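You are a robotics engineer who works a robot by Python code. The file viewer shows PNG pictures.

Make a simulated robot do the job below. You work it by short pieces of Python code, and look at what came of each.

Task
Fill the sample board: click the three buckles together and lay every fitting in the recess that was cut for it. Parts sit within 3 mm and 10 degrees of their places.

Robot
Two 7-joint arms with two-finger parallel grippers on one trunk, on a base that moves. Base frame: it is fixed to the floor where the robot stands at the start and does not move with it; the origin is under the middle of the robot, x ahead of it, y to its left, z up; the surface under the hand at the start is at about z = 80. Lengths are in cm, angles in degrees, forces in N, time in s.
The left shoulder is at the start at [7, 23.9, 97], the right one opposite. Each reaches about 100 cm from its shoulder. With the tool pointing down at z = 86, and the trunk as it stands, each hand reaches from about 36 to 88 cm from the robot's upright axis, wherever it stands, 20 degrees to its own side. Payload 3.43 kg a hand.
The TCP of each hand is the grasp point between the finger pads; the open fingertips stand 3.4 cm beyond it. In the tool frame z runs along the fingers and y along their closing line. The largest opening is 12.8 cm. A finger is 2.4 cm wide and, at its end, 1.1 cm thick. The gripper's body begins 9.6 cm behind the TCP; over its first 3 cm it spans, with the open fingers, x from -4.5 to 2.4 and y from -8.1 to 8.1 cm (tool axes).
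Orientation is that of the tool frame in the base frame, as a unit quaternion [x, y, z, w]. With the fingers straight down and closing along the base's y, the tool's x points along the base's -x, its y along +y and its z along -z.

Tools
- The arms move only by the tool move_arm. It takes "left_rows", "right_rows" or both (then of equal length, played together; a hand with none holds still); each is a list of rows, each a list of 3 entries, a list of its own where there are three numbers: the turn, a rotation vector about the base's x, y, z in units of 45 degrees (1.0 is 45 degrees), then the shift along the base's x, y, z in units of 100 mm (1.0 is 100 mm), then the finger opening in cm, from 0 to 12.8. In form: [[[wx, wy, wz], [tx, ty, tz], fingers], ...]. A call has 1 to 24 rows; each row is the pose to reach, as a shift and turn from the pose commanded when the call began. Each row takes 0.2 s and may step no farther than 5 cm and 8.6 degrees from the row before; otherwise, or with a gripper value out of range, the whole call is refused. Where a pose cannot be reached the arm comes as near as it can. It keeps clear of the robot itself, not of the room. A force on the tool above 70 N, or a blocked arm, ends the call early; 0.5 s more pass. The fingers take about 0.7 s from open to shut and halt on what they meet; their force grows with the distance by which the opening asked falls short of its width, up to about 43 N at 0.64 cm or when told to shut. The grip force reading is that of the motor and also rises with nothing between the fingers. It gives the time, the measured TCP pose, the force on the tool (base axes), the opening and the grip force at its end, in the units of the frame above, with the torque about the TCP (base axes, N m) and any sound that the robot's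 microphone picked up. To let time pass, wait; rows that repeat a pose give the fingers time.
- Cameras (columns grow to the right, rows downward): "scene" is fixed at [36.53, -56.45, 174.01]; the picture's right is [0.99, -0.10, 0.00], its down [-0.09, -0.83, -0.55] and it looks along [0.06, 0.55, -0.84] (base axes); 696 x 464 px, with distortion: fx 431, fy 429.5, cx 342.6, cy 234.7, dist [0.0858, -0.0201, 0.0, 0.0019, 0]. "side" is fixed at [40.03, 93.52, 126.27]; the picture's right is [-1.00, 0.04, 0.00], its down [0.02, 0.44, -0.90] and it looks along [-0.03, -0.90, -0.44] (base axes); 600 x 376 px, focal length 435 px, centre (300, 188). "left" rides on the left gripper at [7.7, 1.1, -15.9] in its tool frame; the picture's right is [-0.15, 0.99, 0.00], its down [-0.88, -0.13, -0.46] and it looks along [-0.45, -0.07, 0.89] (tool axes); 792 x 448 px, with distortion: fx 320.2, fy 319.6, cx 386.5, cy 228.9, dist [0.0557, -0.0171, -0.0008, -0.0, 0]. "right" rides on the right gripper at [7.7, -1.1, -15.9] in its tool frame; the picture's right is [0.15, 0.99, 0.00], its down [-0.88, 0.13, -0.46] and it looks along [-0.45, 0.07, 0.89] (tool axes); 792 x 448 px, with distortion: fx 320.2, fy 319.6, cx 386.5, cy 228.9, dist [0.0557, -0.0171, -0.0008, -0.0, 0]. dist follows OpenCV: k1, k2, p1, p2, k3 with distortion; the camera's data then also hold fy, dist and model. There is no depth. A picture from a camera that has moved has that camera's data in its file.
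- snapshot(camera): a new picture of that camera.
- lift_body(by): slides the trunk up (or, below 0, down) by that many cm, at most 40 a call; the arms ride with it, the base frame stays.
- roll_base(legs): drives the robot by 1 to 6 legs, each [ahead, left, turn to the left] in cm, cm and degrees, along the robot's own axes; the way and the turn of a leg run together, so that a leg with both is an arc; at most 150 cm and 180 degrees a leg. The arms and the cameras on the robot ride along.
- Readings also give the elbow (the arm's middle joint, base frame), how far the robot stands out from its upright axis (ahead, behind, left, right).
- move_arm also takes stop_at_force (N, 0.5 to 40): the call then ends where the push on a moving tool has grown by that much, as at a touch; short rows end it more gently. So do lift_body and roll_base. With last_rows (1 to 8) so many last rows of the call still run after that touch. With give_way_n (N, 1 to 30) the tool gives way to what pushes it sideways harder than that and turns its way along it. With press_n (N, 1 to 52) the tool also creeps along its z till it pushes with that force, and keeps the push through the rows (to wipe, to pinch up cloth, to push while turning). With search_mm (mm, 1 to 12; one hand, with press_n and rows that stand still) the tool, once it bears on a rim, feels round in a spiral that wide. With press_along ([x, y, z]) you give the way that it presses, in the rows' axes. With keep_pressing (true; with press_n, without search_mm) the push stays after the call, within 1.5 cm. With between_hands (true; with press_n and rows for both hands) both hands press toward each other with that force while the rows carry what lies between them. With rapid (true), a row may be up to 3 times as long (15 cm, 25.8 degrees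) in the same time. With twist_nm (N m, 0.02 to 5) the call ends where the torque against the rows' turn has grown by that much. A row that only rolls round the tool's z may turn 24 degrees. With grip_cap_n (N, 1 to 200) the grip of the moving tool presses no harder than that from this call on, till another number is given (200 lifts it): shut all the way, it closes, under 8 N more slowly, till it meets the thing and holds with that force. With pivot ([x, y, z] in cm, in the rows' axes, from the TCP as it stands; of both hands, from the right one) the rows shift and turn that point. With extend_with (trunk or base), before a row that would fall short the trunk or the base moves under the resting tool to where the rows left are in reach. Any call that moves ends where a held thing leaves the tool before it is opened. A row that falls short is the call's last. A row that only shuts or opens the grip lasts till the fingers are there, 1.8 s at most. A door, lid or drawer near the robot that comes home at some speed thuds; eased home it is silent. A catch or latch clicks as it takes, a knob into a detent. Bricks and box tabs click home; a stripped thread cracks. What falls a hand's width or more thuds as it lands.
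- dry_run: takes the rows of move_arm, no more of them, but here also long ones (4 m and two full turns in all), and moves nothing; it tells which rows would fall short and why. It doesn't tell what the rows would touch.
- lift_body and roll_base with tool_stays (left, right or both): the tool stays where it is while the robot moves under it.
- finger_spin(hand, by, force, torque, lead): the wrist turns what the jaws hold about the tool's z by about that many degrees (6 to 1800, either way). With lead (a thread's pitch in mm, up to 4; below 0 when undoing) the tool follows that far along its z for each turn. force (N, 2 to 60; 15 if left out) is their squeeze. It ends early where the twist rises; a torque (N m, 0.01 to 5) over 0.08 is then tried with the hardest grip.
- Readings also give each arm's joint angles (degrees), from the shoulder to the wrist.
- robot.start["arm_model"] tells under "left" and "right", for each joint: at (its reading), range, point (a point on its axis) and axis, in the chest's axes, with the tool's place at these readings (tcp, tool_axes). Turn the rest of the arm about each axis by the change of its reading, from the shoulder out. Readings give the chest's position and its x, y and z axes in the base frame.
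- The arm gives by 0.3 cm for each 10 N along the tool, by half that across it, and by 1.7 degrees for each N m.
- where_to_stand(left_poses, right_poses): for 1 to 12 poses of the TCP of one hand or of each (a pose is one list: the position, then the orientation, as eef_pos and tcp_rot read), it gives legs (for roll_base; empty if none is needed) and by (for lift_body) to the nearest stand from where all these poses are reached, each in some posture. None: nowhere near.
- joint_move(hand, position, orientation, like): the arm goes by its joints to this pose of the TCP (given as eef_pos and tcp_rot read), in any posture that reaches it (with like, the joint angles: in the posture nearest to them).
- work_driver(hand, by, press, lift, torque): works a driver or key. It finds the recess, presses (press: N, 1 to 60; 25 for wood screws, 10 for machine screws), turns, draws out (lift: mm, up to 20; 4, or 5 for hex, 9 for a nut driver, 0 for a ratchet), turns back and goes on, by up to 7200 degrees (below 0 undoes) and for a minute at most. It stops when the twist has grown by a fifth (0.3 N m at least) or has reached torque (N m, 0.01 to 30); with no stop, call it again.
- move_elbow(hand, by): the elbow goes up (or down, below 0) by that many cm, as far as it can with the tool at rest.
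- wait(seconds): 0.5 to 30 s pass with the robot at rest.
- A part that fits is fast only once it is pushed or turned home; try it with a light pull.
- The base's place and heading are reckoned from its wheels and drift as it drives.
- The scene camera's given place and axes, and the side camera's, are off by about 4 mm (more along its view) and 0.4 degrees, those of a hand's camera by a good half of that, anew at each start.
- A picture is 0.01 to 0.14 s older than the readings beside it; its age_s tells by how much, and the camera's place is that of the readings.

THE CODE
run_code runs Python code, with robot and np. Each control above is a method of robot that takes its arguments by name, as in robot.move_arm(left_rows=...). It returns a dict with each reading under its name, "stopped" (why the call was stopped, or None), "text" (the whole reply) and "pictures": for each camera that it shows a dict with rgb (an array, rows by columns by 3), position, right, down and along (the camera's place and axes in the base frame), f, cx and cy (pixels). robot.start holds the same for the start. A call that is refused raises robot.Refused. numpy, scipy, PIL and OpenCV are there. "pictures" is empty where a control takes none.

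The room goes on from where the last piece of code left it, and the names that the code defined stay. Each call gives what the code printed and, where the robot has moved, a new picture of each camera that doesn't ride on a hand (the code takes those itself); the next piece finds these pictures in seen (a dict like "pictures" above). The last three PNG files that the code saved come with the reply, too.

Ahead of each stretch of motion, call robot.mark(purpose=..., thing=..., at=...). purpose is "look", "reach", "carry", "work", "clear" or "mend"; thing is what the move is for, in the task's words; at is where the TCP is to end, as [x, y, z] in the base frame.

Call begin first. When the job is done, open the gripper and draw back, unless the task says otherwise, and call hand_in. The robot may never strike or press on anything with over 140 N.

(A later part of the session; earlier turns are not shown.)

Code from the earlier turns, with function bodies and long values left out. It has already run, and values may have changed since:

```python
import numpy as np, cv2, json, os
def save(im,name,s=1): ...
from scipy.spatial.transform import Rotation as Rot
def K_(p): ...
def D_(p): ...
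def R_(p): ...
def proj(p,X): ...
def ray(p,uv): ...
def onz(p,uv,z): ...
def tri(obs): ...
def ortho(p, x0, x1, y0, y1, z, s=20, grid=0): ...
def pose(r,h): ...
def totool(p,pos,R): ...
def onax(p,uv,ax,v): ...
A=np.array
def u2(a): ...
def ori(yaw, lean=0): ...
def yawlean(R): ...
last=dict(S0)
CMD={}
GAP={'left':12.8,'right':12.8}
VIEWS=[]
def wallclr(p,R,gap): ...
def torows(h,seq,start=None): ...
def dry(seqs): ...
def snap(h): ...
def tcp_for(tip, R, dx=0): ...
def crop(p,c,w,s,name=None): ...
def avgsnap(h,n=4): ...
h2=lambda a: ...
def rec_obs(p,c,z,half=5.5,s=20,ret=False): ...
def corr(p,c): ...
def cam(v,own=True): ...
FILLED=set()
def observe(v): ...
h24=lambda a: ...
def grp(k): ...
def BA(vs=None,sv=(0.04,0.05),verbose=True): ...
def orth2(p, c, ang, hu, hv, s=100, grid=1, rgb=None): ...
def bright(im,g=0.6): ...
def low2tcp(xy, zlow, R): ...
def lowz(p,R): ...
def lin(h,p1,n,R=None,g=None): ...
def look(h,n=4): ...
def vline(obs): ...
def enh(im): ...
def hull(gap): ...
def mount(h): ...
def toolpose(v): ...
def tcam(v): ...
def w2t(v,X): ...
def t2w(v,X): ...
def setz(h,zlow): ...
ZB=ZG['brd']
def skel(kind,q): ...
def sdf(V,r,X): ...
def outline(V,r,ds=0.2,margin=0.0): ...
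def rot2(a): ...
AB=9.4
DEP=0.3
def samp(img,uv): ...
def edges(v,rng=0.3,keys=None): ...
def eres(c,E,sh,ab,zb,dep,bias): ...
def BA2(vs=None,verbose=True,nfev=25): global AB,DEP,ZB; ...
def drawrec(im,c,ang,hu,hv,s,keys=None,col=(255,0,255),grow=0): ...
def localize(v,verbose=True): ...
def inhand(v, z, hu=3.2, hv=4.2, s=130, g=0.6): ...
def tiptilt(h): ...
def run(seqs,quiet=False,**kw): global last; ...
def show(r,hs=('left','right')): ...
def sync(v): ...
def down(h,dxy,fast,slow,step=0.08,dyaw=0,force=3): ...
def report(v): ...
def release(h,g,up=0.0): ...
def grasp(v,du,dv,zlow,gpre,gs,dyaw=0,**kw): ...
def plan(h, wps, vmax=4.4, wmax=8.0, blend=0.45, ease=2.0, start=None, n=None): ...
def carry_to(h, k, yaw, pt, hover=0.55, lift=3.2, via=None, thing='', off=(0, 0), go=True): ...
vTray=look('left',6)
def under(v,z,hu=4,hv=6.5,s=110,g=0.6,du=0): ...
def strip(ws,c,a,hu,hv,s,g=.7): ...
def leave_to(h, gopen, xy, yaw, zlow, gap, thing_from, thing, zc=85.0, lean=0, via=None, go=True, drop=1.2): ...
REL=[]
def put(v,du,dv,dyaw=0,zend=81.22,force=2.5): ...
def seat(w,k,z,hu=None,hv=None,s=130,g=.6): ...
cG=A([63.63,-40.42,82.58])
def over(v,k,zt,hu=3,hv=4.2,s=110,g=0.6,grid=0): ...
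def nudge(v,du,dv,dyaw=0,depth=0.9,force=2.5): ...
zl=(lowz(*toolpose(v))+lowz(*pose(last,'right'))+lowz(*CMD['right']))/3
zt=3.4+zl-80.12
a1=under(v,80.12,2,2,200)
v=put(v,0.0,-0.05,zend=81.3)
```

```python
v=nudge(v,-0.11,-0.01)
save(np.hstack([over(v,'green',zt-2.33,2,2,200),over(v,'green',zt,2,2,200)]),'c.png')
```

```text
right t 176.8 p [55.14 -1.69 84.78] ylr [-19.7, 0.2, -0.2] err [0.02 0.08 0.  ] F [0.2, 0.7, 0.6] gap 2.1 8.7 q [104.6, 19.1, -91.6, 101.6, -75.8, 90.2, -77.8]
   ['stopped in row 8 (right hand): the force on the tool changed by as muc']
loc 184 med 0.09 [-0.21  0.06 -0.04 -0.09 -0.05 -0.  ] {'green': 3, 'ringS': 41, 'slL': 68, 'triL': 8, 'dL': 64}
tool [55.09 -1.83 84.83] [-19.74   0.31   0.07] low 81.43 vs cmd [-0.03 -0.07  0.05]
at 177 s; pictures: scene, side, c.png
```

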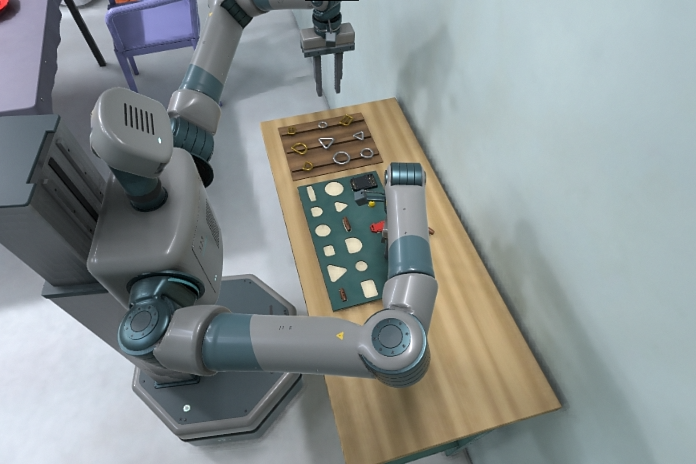

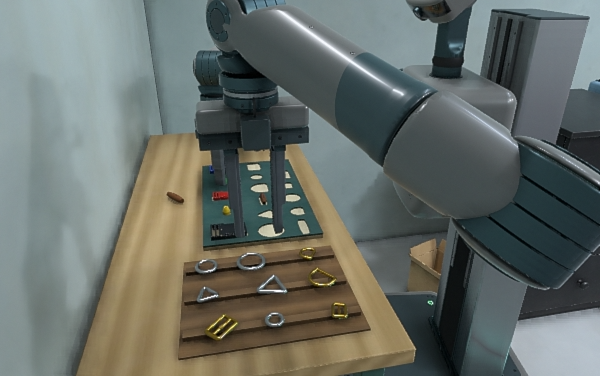

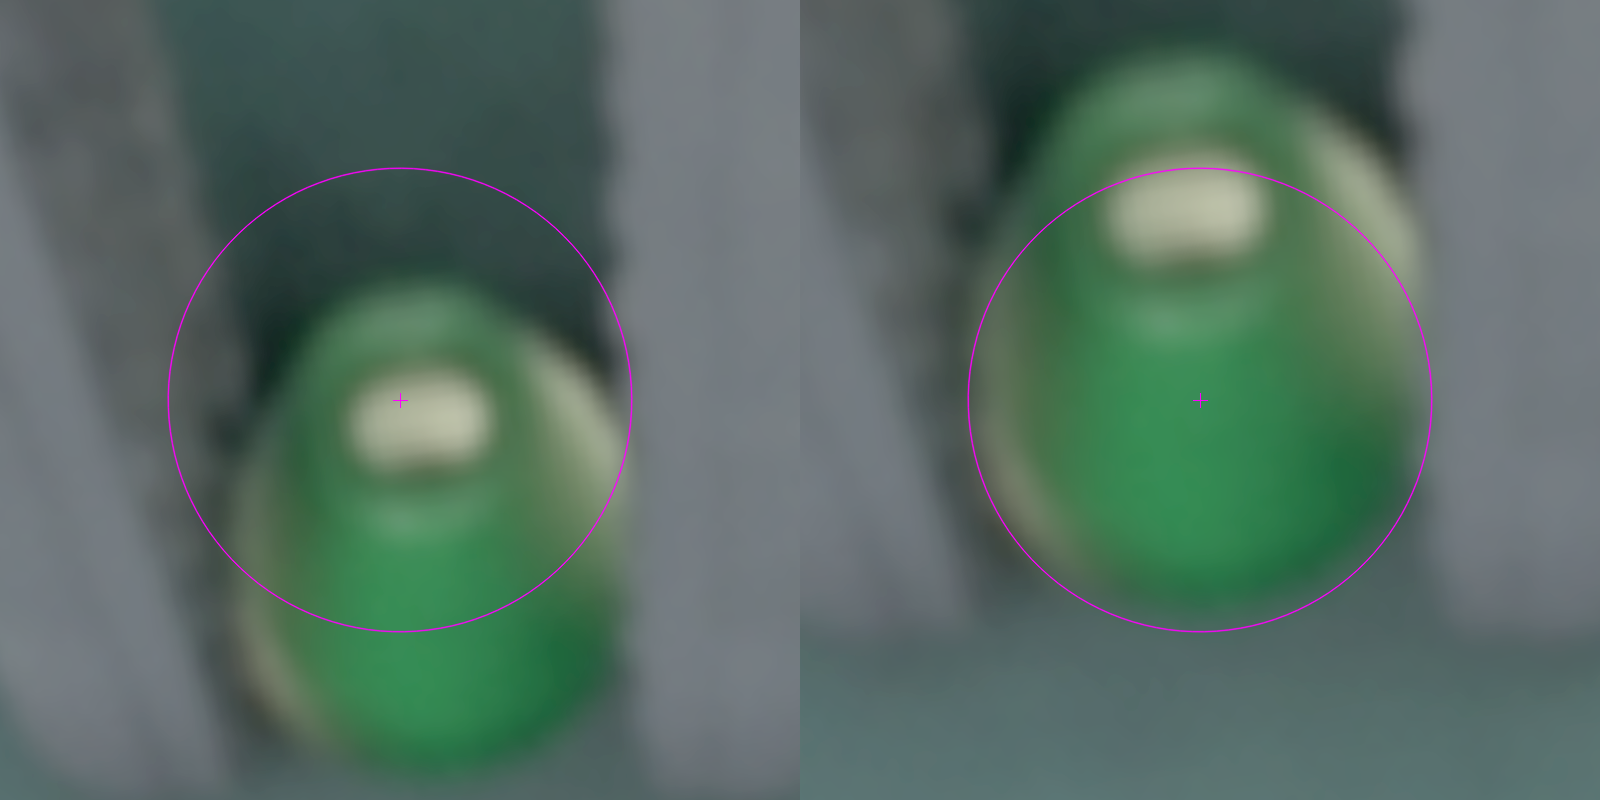

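```python
FILLED.add('green')
for w in VIEWS: w['early']=True
p0,R0=CMD['right']
robot.mark(purpose='clear',thing='green cord end',at=[52,-42,100])
run({'right':[(p0,R0,3.4)]},quiet=True)
vv=look('right'); localize(vv); REL.append(vv)
s=plan('right',[(p0+[0,0,5],R0,3.4,1.8),([52,-42,100],ori(-25),12.8)],vmax=4.3,blend=.5)
d=dry({'right':s}); assert 'every row is in reach' in d['text']
run({'right':s})
vPark=look('right'); localize(vPark)
vTray['obs']=dict(trayB=h2([581,428]),trayC=h2([1053,358]),tabA=h2([403,517]),tabC=h2([1136,414]),pringM=h2([537,36]))
BA2()
vsd=dict(h='side',p=avgsnap('side',6)[0]); vsc=dict(h='scene',p=avgsnap('scene',8)[0])
save(ortho(cam(vTray),28,59,26,52,81.5,50,2),'a.png'); save(ortho(cam(vsd),28,59,26,52,81.5,50,2),'b.png')
save(np.hstack([seat(vv,'green',ZB,2.2,2.2),crop(vsc['p'],(375,240),(50,71),4)[:568].tolist() and cv2.resize(crop(vsc['p'],(375,240),(50,71),4),(400,572))]),'c.png')
```

```text
loc 181 med 0.07 [-0.23  0.04 -0.06 -0.04 -0.08 -0.02] {'ringS': 41, 'slL': 68, 'triL': 8, 'dL': 64}
15 rows; wall {'right': np.float64(17.0)} every row is in reach
right t 180.9 p [ 52.15 -42.09  99.9 ] ylr [-25.0, 0.4, -0.1] err [ 0.15 -0.09 -0.1 ] F [0.3, -0.4, 0.3] gap 12.56 0.1 q [127.8, 61.3, -100.5, 99.0, -67.9, 109.7, -115.1]
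loc 35 med 0.04 [ 0.07 -0.03 -0.12 -0.03 -0.05 -0.01] {'slL': 35}
left [ 0.07  0.31 -0.19 -0.11  0.08  0.08] +- [0.03 0.04 0.07 0.03 0.03 0.04] bias 0.02
right [-0.15 -0.24 -0.55  0.01  0.18  0.01] +- [0.03 0.04 0.07 0.03 0.03 0.04] bias 0.16
scene [ 0.29  0.14  0.38 -0.25 -0.48 -0.04] +- [0.19 0.18 0.14 0.09 0.1  0.07] bias -0.01
side [-0.14  0.03 -0.07  0.19 -0.03  0.03] +- [0.14 0.13 0.15 0.07 0.08 0.09] bias 0.11
AB 9.61 DEP 0.35 {'brd': (81.23, 0.07), 'pringL': (81.61, 0.08), 'pringM': (81.6, 0.08), 'rail': (81.16, 0.1), 'tab': (80.0, 0.05), 'tray': (80.4, 0.07)}
left 603 med 0.06 [ 0.02 -0.06  0.02 -0.06 -0.1   0.02]
right 906 med 0.07 [ 0.05  0.05  0.03  0.03  0.06 -0.05]
left 120 med 0.04 [ 0.09  0.06 -0.03 -0.03 -0.    0.01]
scene 510 med 0.07 0
side 831 med 0.08 0
left 17 med 0.03 [-0.09 -0.01 -0.1  -0.   -0.    0.01]
left 59 med 0.03 [ 0.04 -0.07  0.02 -0.01  0.    0.02]
left 48 med 0.03 [-0.06  0.04  0.06  0.01  0.02 -0.01]
left 50 med 0.03 [ 0.05  0.02 -0.07  0.   -0.03  0.  ]
left 190 med 0.07 [ 0.1   0.08 -0.14  0.01 -0.03  0.01]
right 48 med 0.07 [ 0.01  0.06  0.08  0.03  0.03 -0.01]
scene 894 med 0.07 0
left 147 med 0.07 [-0.1  -0.08  0.06  0.02  0.02  0.  ]
left 158 med 0.08 [ 0.09  0.02  0.01 -0.05 -0.02 -0.08]
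left 196 med 0.07 [0.07 0.05 0.06 0.02 0.01 0.01]
left 189 med 0.06 [ 0.07 -0.   -0.05  0.01 -0.01  0.03]
left 186 med 0.07 [ 0.06  0.03  0.01  0.03  0.03 -0.05]
left 150 med 0.07 [-0.06  0.06 -0.03  0.01  0.06 -0.07]
left 129 med 0.06 [-0.14 -0.01 -0.04 -0.05  0.02  0.04]
left 244 med 0.07 [-0.05  0.01  0.1   0.04 -0.05  0.09]
left 207 med 0.08 [-0.11 -0.04  0.02 -0.03  0.01 -0.01]
left 310 med 0.07 [ 0.03 -0.05 -0.08  0.    0.07 -0.04]
left 282 med 0.08 [ 0.03  0.01  0.09  0.06 -0.01  0.05]
right 120 med 0.07 [ 0.06 -0.06 -0.02  0.01  0.01  0.02]
right 97 med 0.05 [ 0.07 -0.07  0.01  0.01 -0.01  0.01]
right 200 med 0.07 [ 0.02  0.06  0.07  0.01 -0.04 -0.06]
right 200 med 0.07 [ 0.07 -0.12  0.06 -0.02 -0.07 -0.  ]
right 178 med 0.07 [ 0.04  0.01 -0.05  0.02 -0.01 -0.03]
right 476 med 0.08 [-0.08  0.01 -0.03  0.06 -0.05  0.01]
right 458 med 0.08 [ 0.07  0.06  0.01 -0.02 -0.    0.02]
right 457 med 0.08 [ 0.02 -0.01 -0.02  0.04  0.02 -0.03]
right 11 med 0.07 [-0.05 -0.05  0.02 -0.01  0.01  0.01]
right 9 med 0.08 [ 0.02 -0.   -0.02 -0.   -0.01 -0.  ]
right 562 med 0.10 [-0.03 -0.17  0.03 -0.03  0.04 -0.01]
right 554 med 0.10 [-0.02  0.03 -0.09 -0.01  0.14  0.06]
right 548 med 0.10 [-0.03  0.03 -0.09 -0.01  0.14  0.06]
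right 365 med 0.07 [-0.09 -0.03 -0.08 -0.   -0.05  0.07]
right 351 med 0.07 [-0.02  0.05  0.03 -0.    0.01 -0.04]
right 345 med 0.08 [-0.09  0.08  0.14 -0.01 -0.05  0.01]
right 342 med 0.07 [-0.03  0.05 -0.01  0.01  0.    0.02]
right 181 med 0.09 [-0.06  0.06 -0.08 -0.01 -0.03 -0.01]
right 178 med 0.09 [-0.09  0.03  0.04 -0.01 -0.01 -0.04]
right 184 med 0.07 [-0.06 -0.01  0.02 -0.02 -0.01  0.  ]
right 181 med 0.07 [-0.07 -0.01  0.01 -0.01 -0.02 -0.01]
right 35 med 0.04 [ 0.11 -0.01 -0.1  -0.02 -0.05 -0.01]
at 181 s; pictures: scene, side, a.png, b.png, c.png
```

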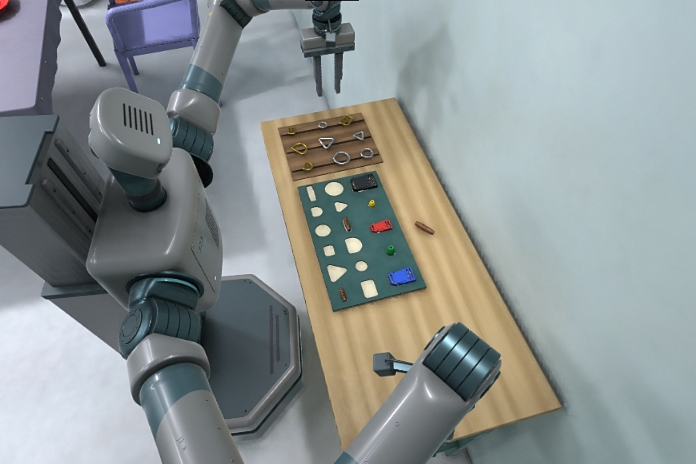

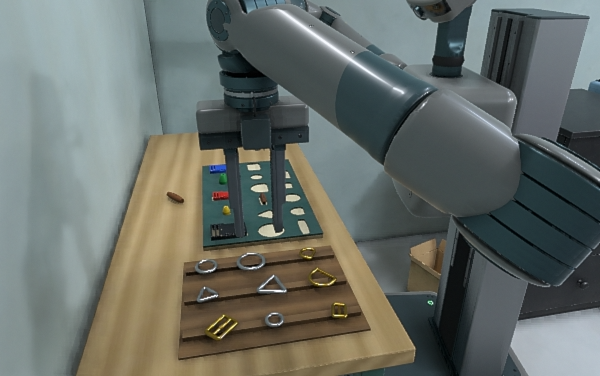

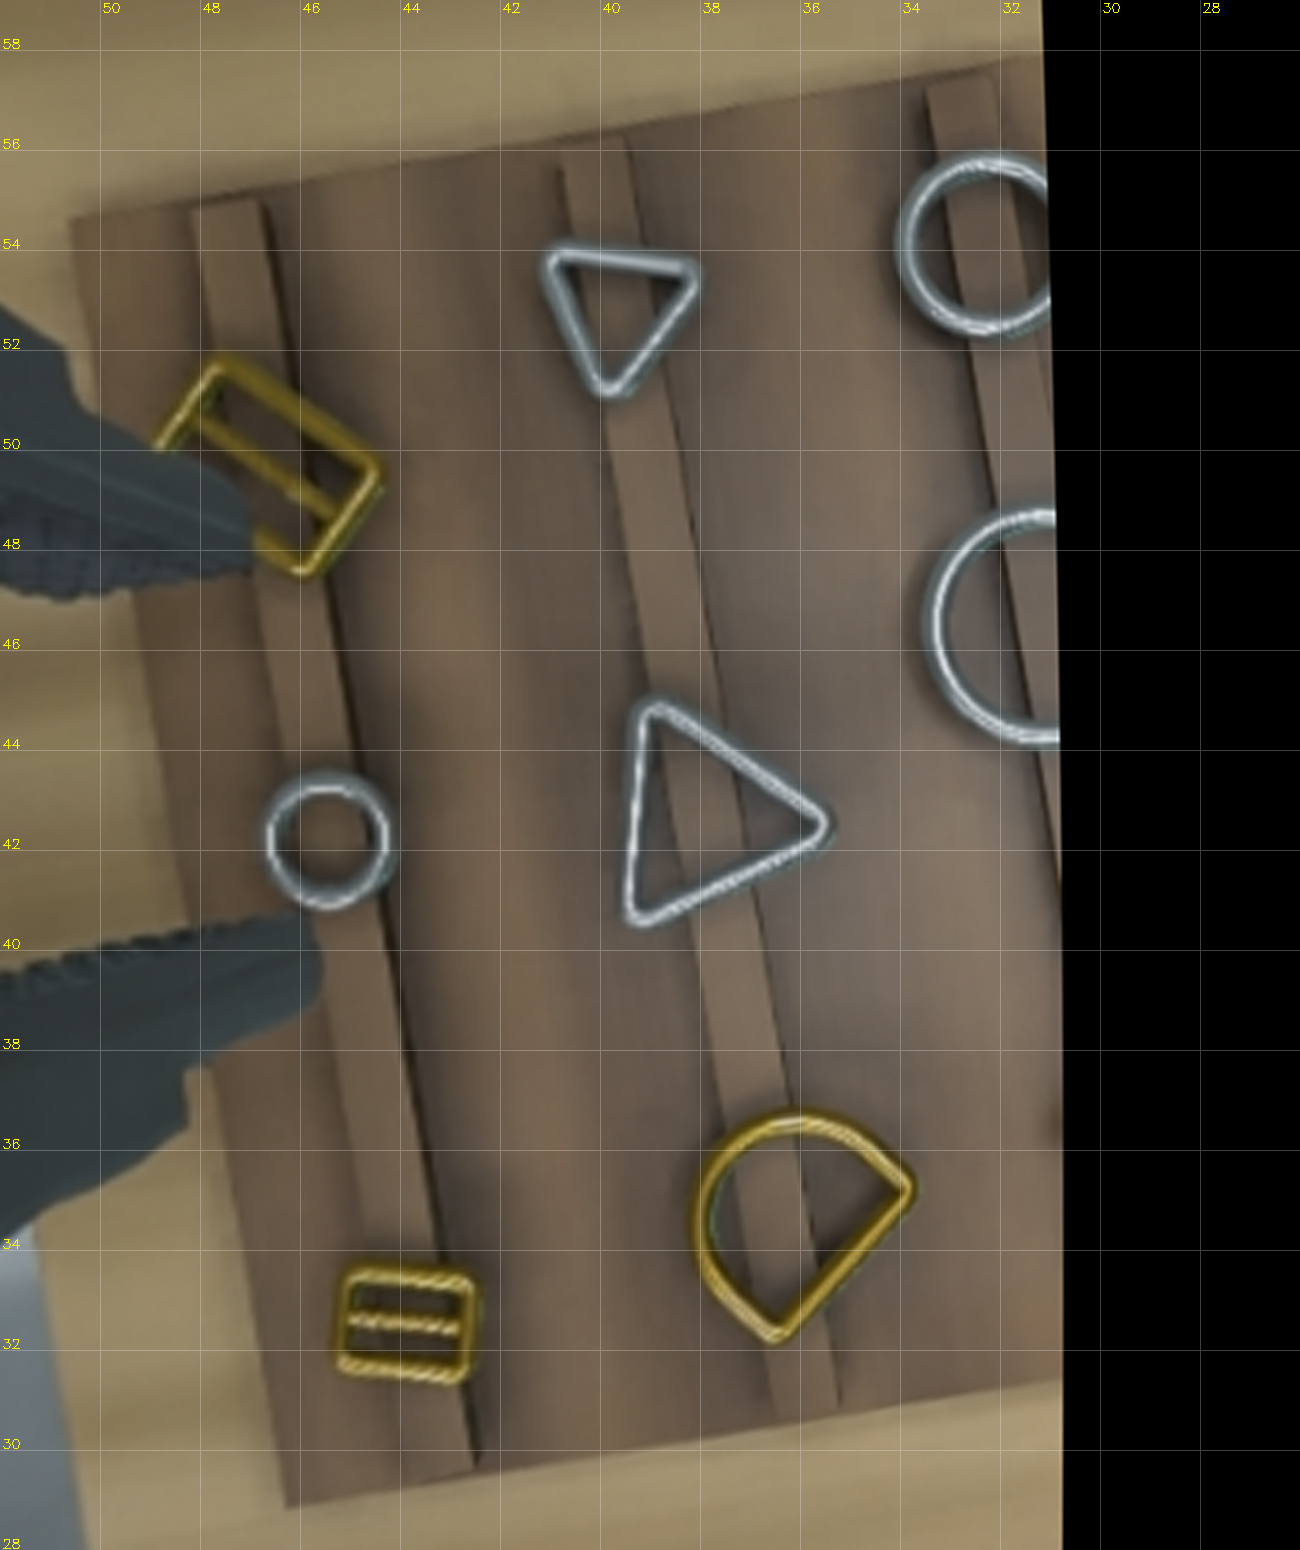

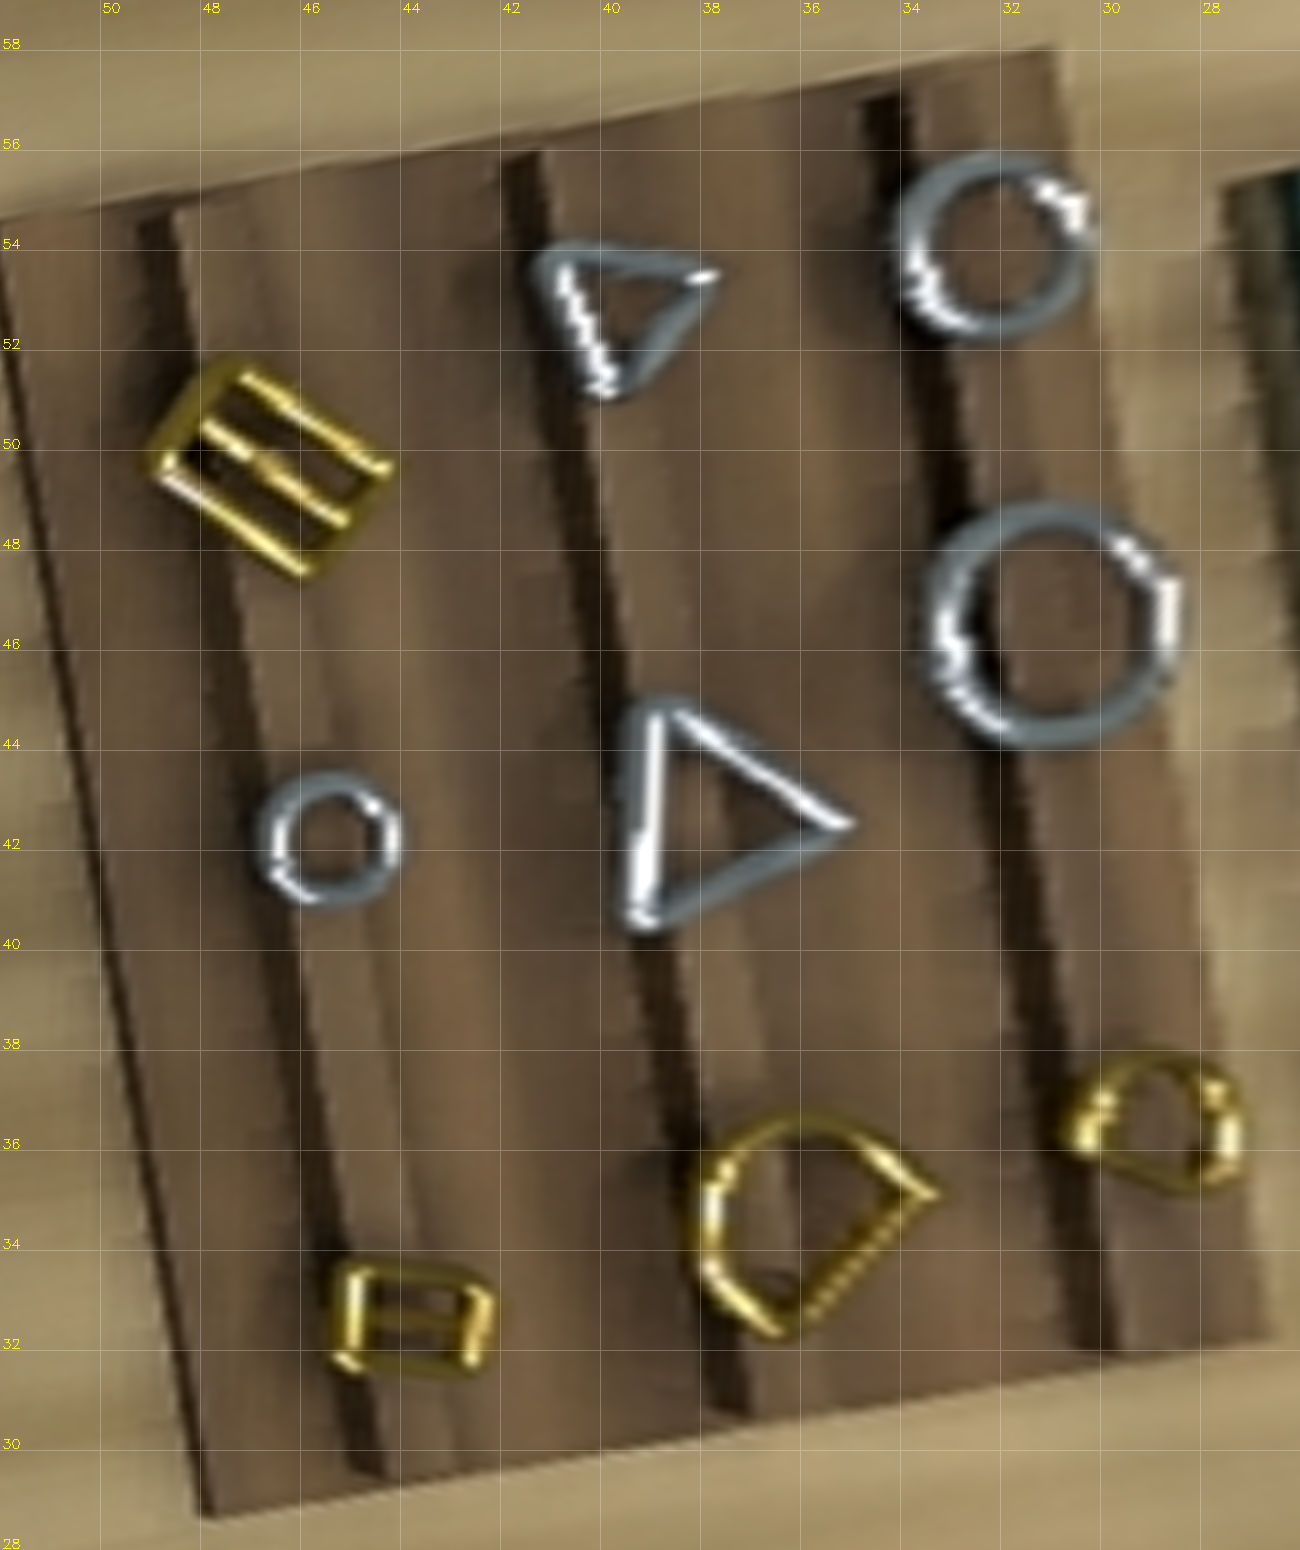

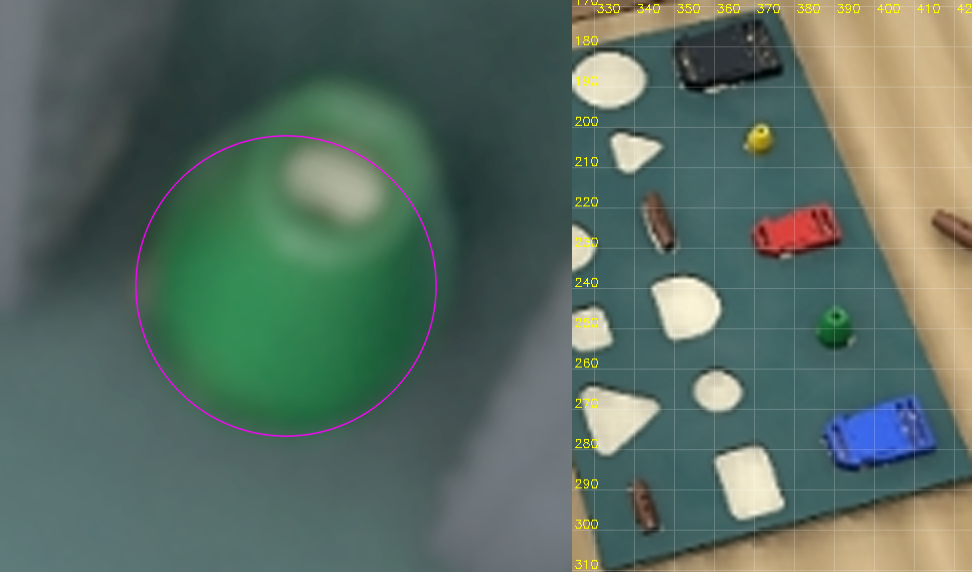

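```python
mount('left')
for w in VIEWS: w['early']=True
def hover_to(h,xy,yaw,zlow,gap,thing,drop=1.0):
    Rg=ori(yaw); pg=low2tcp(xy,zlow,Rg)
    s=plan(h,[(pg+[0,0,3],Rg,gap),(pg,Rg,gap,1.6)],vmax=4.2,blend=.5); d=dry({h:s}); assert 'every row is in reach' in d['text']
    robot.mark(purpose='reach',thing=thing,at=(pg-[0,0,drop]).tolist())
    run({h:s}); v=look(h); localize(v); report(v); return v
def zbest(v):
    a=lowz(*toolpose(v))
    return a if sum(len(e[0]) for e in v.get('E',{}).values())>80 else (a+lowz(*v['pose']))/2
def grasp(v,du,dv,zlow,gpre,gs,dyaw=0,**kw):
    h=v['h']; sync(v); setz(h,zbest(v)); p0,R0=CMD[h]; a=yawlean(R0)[0]; R=Rot.from_euler('z',dyaw,degrees=True)*R0
    p1=p0+du*u2(a)+dv*u2(a+90)+[0,0,zlow-lowz(p0,R0)]; g0=GAP[h]; dz=p1[2]-p0[2]
    s=[(np.r_[p0[:2]+(p1-p0)[:2]*fx,p0[2]+dz*fz],R,g0+(gpre-g0)*fz) for fx,fz in ((.7,.25),(1,.62),(1,.9),(1,1))]
    s+=[(p1,R,g) for g in gs]
    return run({h:s},**kw)
ZW=81.5
v=hover_to('left',[49.62,46.7],54.4,82.2,4.3,'large slider')
save(under(v,ZW,3.2,3.6,150),'a.png')
```

```text
10 rows; wall {'left': np.float64(13.8)} every row is in reach
left t 183.5 p [49.62 46.79 85.66] ylr [54.0, 0.1, 0.3] err [0.   0.09 0.06] F [0.5, 0.9, 0.0] gap 4.25 0.0 q [120.0, 73.2, -107.3, 110.5, -78.1, 97.9, -89.1]
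few edges 0
tool [49.68 46.8  85.34] [54.14  0.14  0.2 ] low 81.94 vs cmd [ 0.06  0.1  -0.26]
at 184 s; pictures: scene, side, a.png
```

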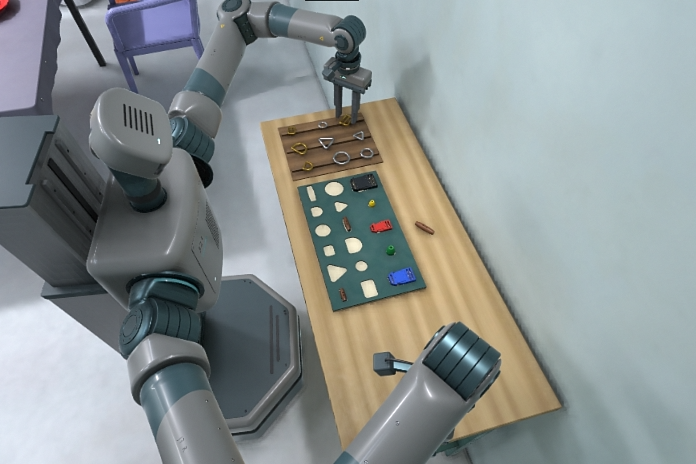

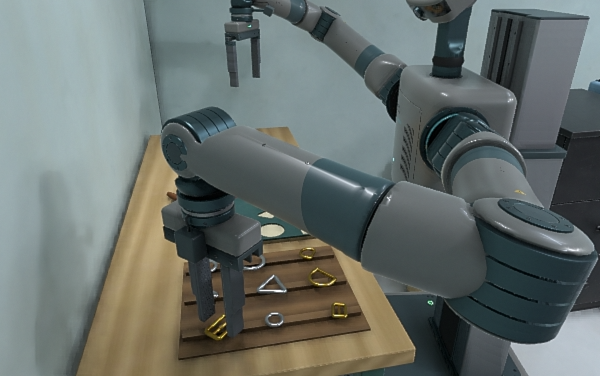

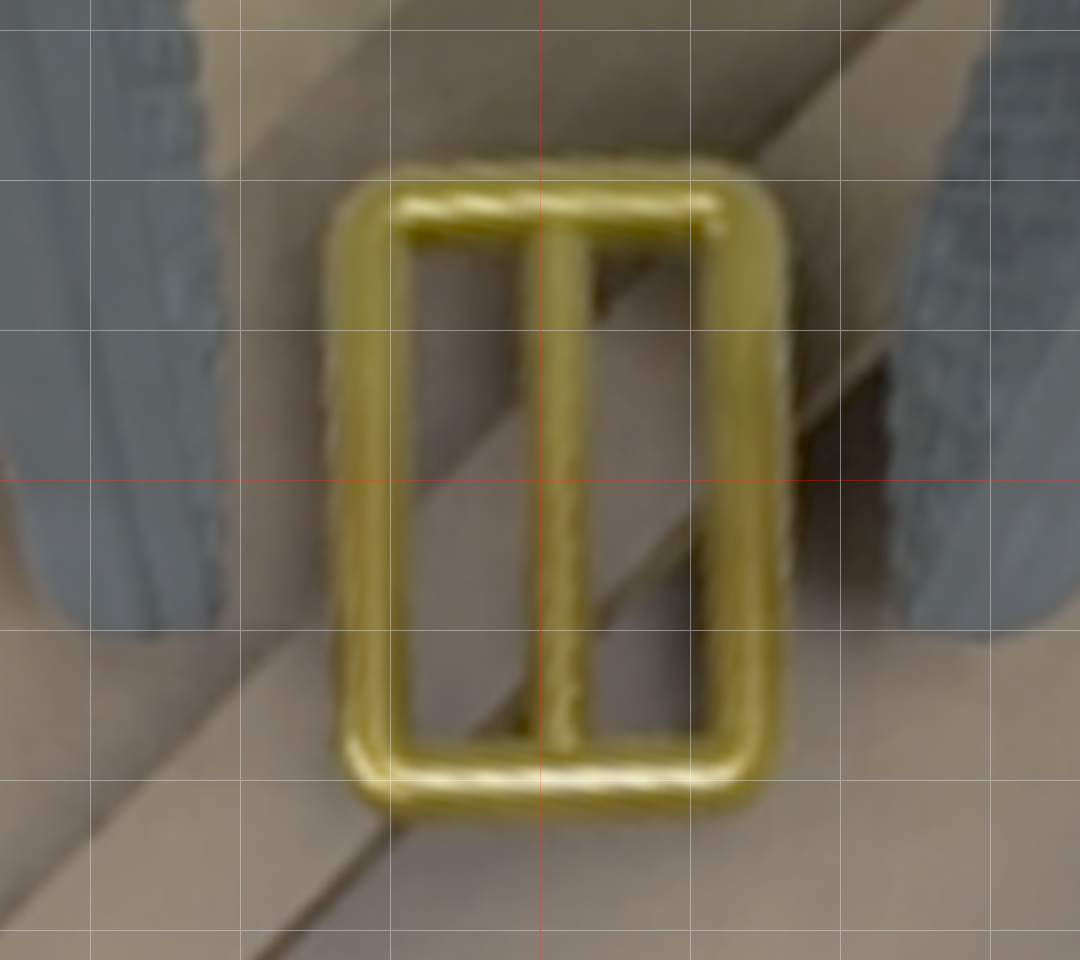

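```python
def zbest(v):
    a=lowz(*toolpose(v))
    return a if sum(len(e[0]) for e in v.get('E',{}).values())>80 else (a+lowz(*v['pose'])+lowz(*v['cmd']))/3
r=grasp(v,-0.07,-0.03,81.24,3.7,[2.5],dyaw=0.4,grip_cap_n=15)
v=look('left'); localize(v); report(v); print(zbest(v)); vSq=v
save(under(v,ZW,3.2,3.6,150),'a.png')
```

```text
left t 186.0 p [49.55 46.75 84.6 ] ylr [54.4, 0.4, 0.6] err [-0.11  0.02 -0.04] F [0.0, 0.2, -0.1] gap 2.98 12.7 q [119.0, 73.4, -107.4, 110.8, -78.5, 97.2, -88.8]
few edges 0
tool [49.57 46.78 84.76] [54.44  0.2   0.5 ] low 81.36 vs cmd [-0.09  0.05  0.12]
81.26287891907062
at 186 s; pictures: scene, side, a.png
```

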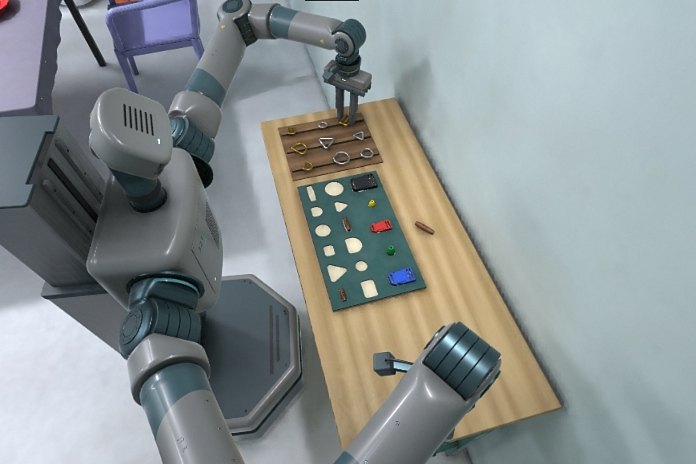

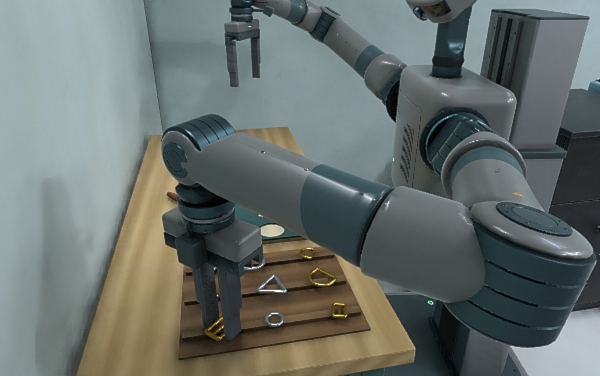

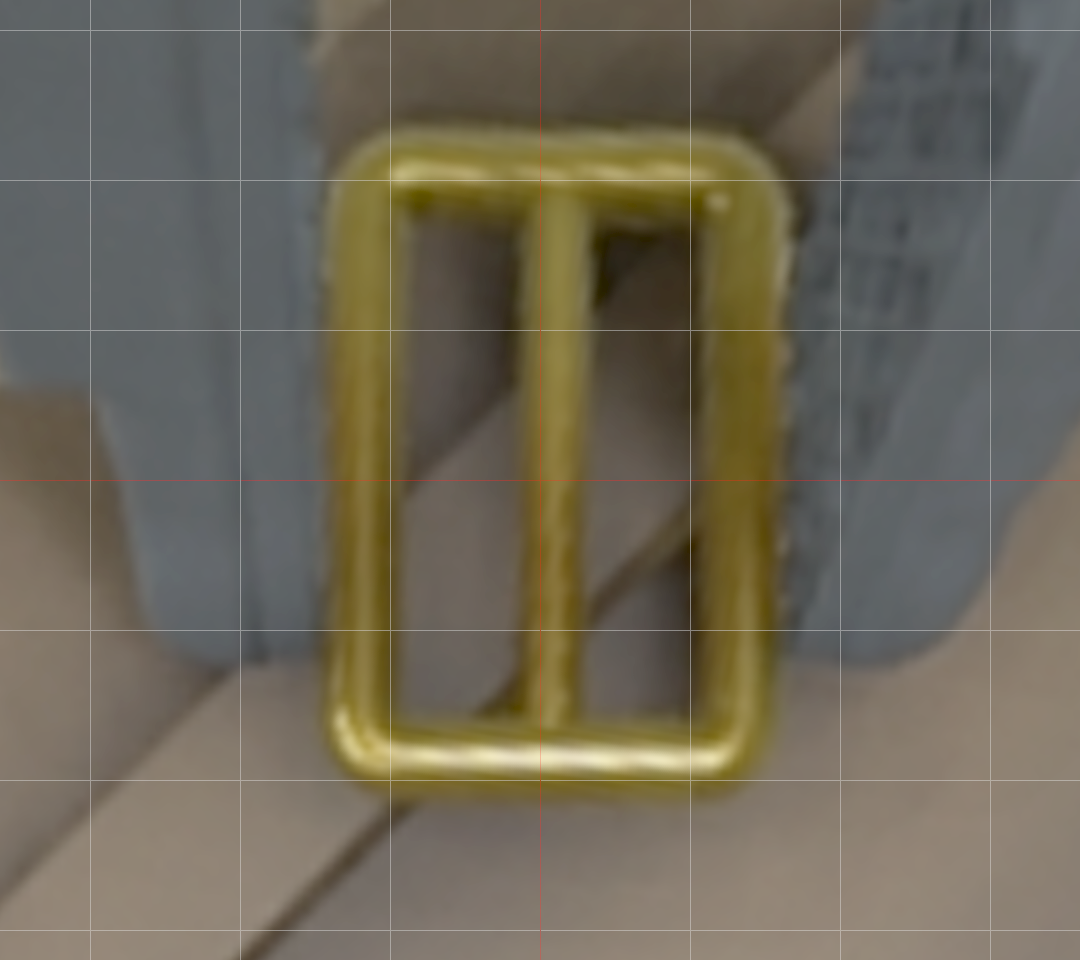

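```python
def syncavg(v):
    h=v['h']; n=sum(len(e[0]) for e in v.get('E',{}).values())
    CMD[h]=(toolpose(v)[0].copy() if n>80 else (toolpose(v)[0]+v['pose'][0]+v['cmd'][0])/3,CMD[h][1])
syncavg(vSq)
v=carry_to('left','slL',AB+90,[-0.06,-0.1,3.46],hover=0.6,lift=3.6,thing='large slider')
save(np.hstack([over(v,'slL',3.17,3,2.6,150),seat(v,'slL',ZB,3,2.6,150)]),'c.png')
```

```text
20 rows, wall 13.8 every row is in reach
left t 191.2 p [ 48.22 -11.34  85.17] ylr [99.1, -0.0, 0.3] err [-0.2   0.   -0.12] F [0.1, -0.1, -0.4] gap 2.98 12.6 q [118.4, 1.1, -104.2, 98.8, -62.9, 73.6, 9.3]
loc 57 med 0.06 [ 0.09 -0.06  0.08 -0.01 -0.02 -0.01] {'ringS': 24, 'triL': 33}
tool [ 48.2  -11.39  85.22] [99.16  0.13  0.19] low 81.81 vs cmd [-0.22 -0.05 -0.08]
at 191 s; pictures: scene, side, c.png
```

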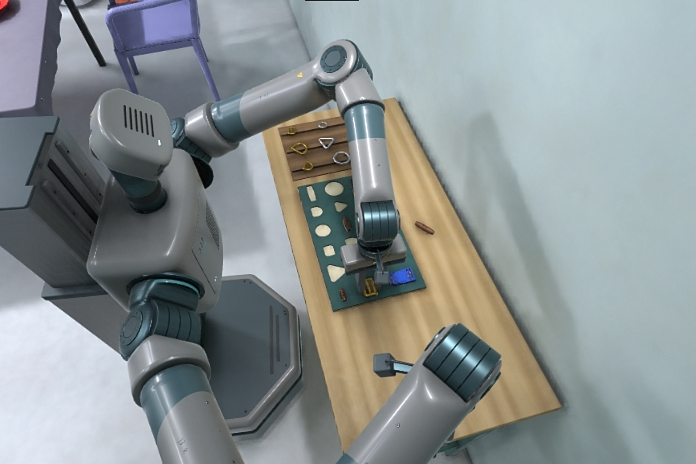

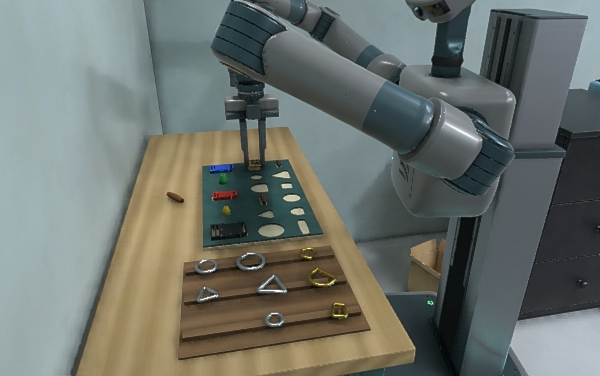

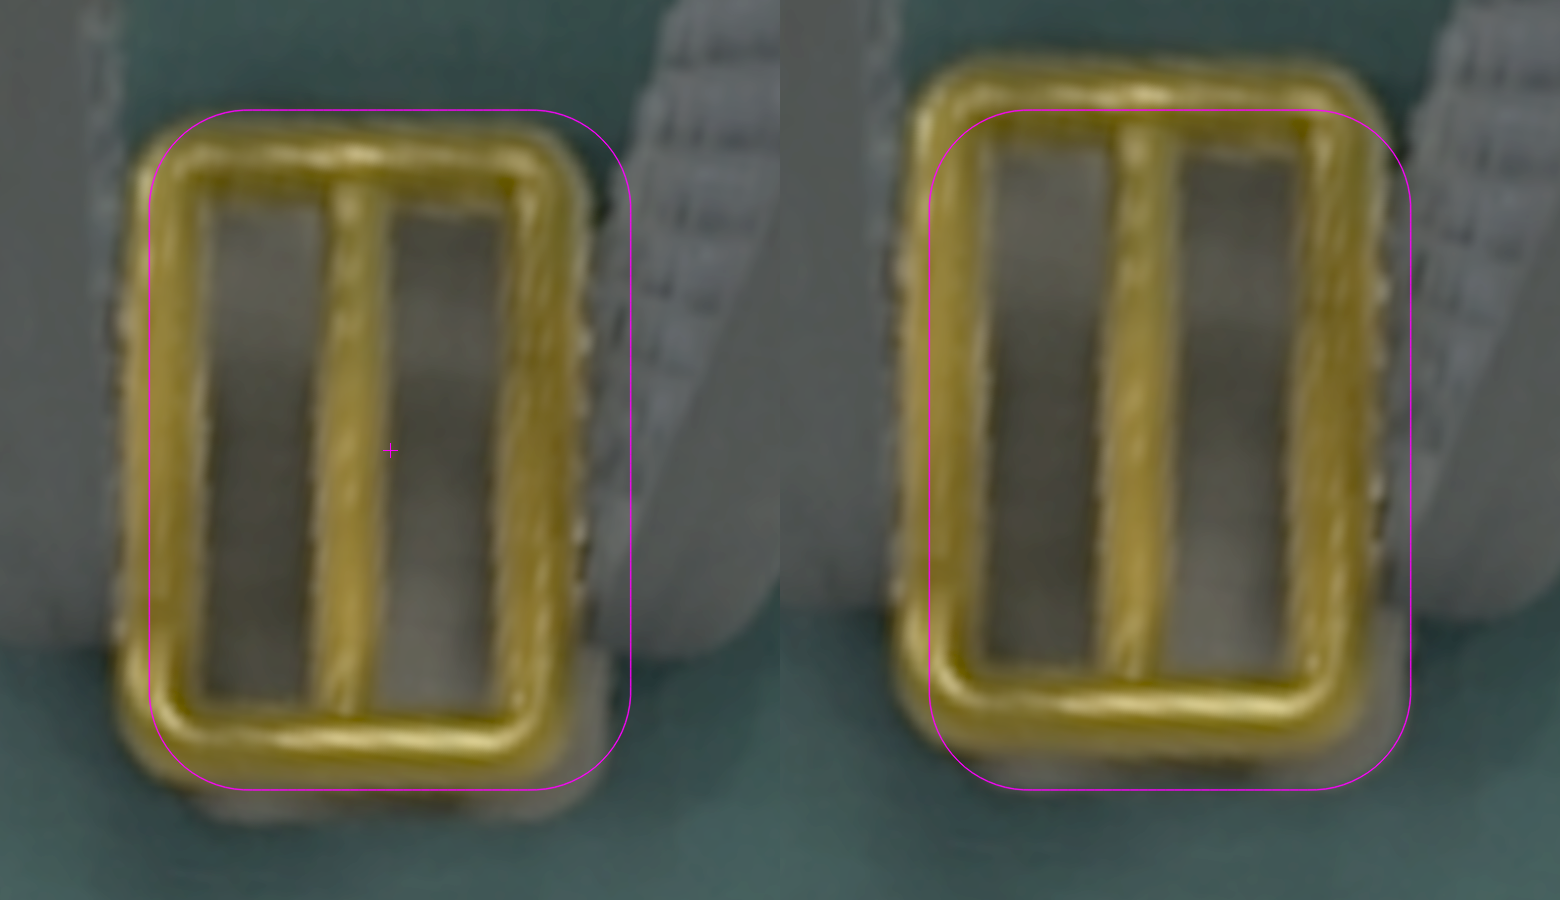

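```python
v=put(v,0.03,-0.255,dyaw=1.1)
save(np.hstack([over(v,'slL',3.17,3,2.6,150),seat(v,'slL',ZB,3,2.6,150)]),'c.png')
```

```text
left t 193.9 p [ 48.64 -11.36  84.6 ] ylr [100.1, 0.1, 0.2] err [ 0.2  -0.04  0.  ] F [-0.8, 0.2, 0.1] gap 2.98 12.9 q [117.9, 1.1, -104.8, 98.6, -63.3, 73.3, 9.9]
   ['stopped in row 11 (left hand): the force on the tool changed by as muc']
loc 57 med 0.04 [ 0.13 -0.02  0.13 -0.   -0.01  0.03] {'ringS': 23, 'triL': 34}
tool [ 48.54 -11.3   84.63] [ 1.0002e+02 -5.0000e-02  1.5000e-01] low 81.23 vs cmd [0.1  0.02 0.03]
at 194 s; pictures: scene, side, c.png
```

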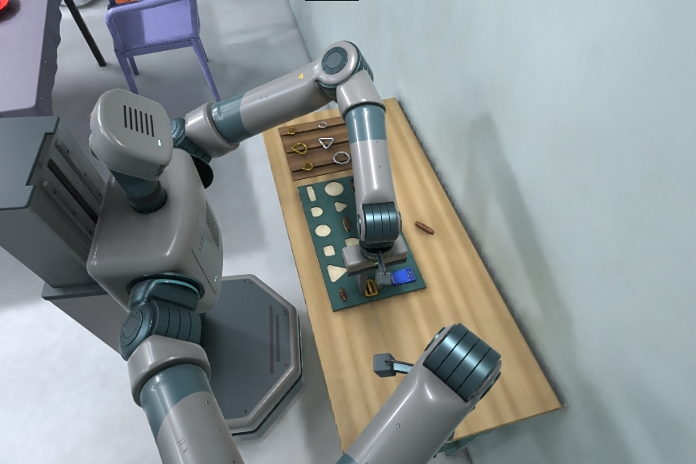

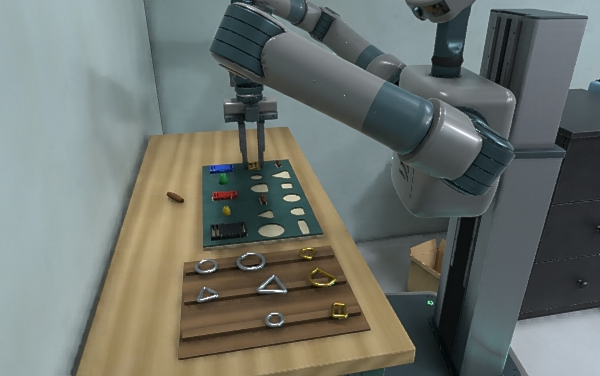

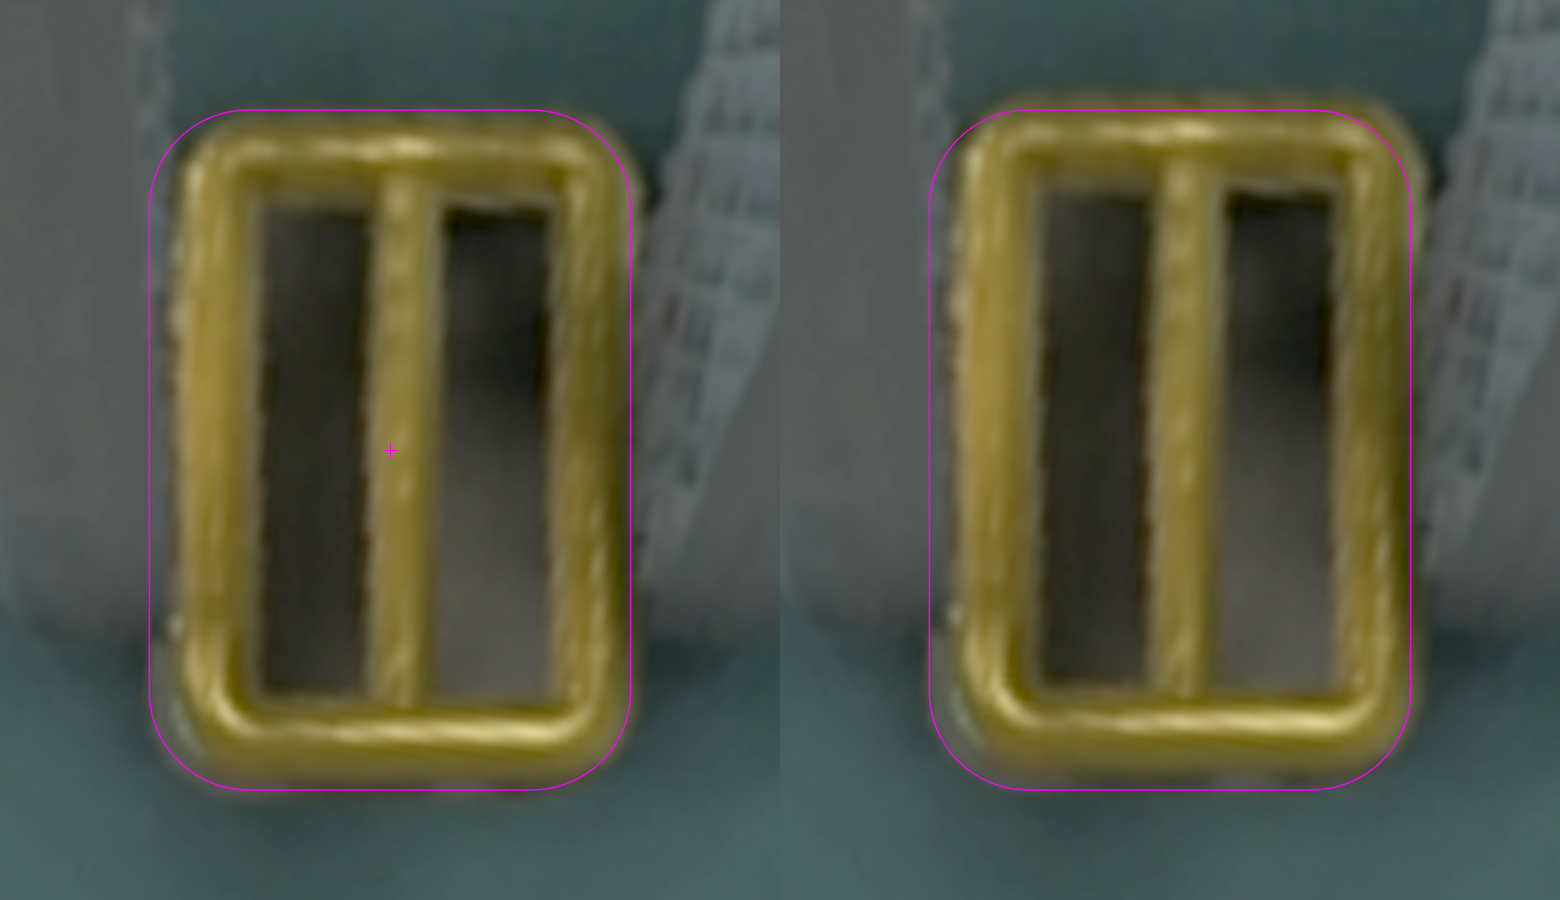

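```python
def leave_to(h,gopen,xy,yaw,zlow,gap,thing_from,thing,zc=85.0,lean=0,via=None,go=True,drop=1.0,trim=None,check=None):
    p0,R0=CMD[h]; y0=yawlean(R0)[0]; g0=GAP[h]
    if gopen is not None:
        rows=[]
        if trim is not None: p0=p0+trim[0]*u2(y0)+trim[1]*u2(y0+90); rows.append((p0,R0,g0))
        robot.mark(purpose='clear',thing=thing_from,at=p0.tolist())
        run({h:rows+[(p0,R0,gopen)]},quiet=True)
        vv=look(h); localize(vv,False); REL.append(vv)
    gopen=GAP[h]
    Rg=ori(yaw,lean); pg=low2tcp(xy,zlow,Rg); d=pg-p0; d[2]=0; e=d/np.linalg.norm(d)
    dy=(yaw-y0+180)%360-180 if via is None else via; zt=zc+3.4
    w=[(np.r_[(p0+0.3*e)[:2],zt],ori(y0+0.02*dy),gopen,1.8)]
    if abs(dy)>150: w.append((np.r_[((p0+pg)/2)[:2],zt],ori(y0+dy/2,lean/2),(gopen+gap)/2))
    w+=[(np.r_[(pg-0.6*e)[:2],max(zt,pg[2]+1.5)],ori(y0+0.97*dy,lean),gap),(pg,Rg,gap,1.5)]
    s=plan(h,w,vmax=4.3,blend=.5)
    dd=robot.dry_run(**{h+'_rows':torows(h,[s[i] for i in np.unique(np.round(np.linspace(0,len(s)-1,min(24,len(s)))).astype(int))])})
    wc=min(wallclr(*x) for x in s); print(len(s),'rows, wall %.1f'%wc,dd['text'])
    assert 'every row is in reach' in dd['text'] and wc>0.3
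    robot.mark(purpose='reach',thing=thing,at=(pg-[0,0,drop]).tolist())
    run({h:s}); v=look(h); localize(v); report(v); print('zbest %.2f'%zbest(v)); return v
FILLED.add('slL')
for w in VIEWS: w['early']=True
# large triangle: closing line through the corner at 25.5 deg; middle of its height
cTL=A([42.65,37.9,0])+0.5*u2(25.5)
v=leave_to('left',3.9,cTL,115.5,82.2,5.6,'large slider','large triangle',trim=(0,0.07))
save(np.hstack([under(v,ZW,3.0,3.4,140),seat(REL[-1],'slL',ZB-DEP+.28,3,2.6,140)]),'a.png')
```

```text
18 rows, wall 21.1 every row is in reach
left t 199.0 p [43.05 38.18 85.58] ylr [114.9, 0.2, 0.3] err [-0.05  0.06 -0.02] F [0.3, 0.8, -0.7] gap 5.57 0.1 q [130.2, 71.4, -115.7, 127.6, -72.5, 92.6, -11.3]
few edges 0
tool [43.31 38.23 85.57] [115.07   0.23   0.25] low 82.16 vs cmd [ 0.21  0.11 -0.03]
zbest 82.18
at 199 s; pictures: scene, side, a.png
```

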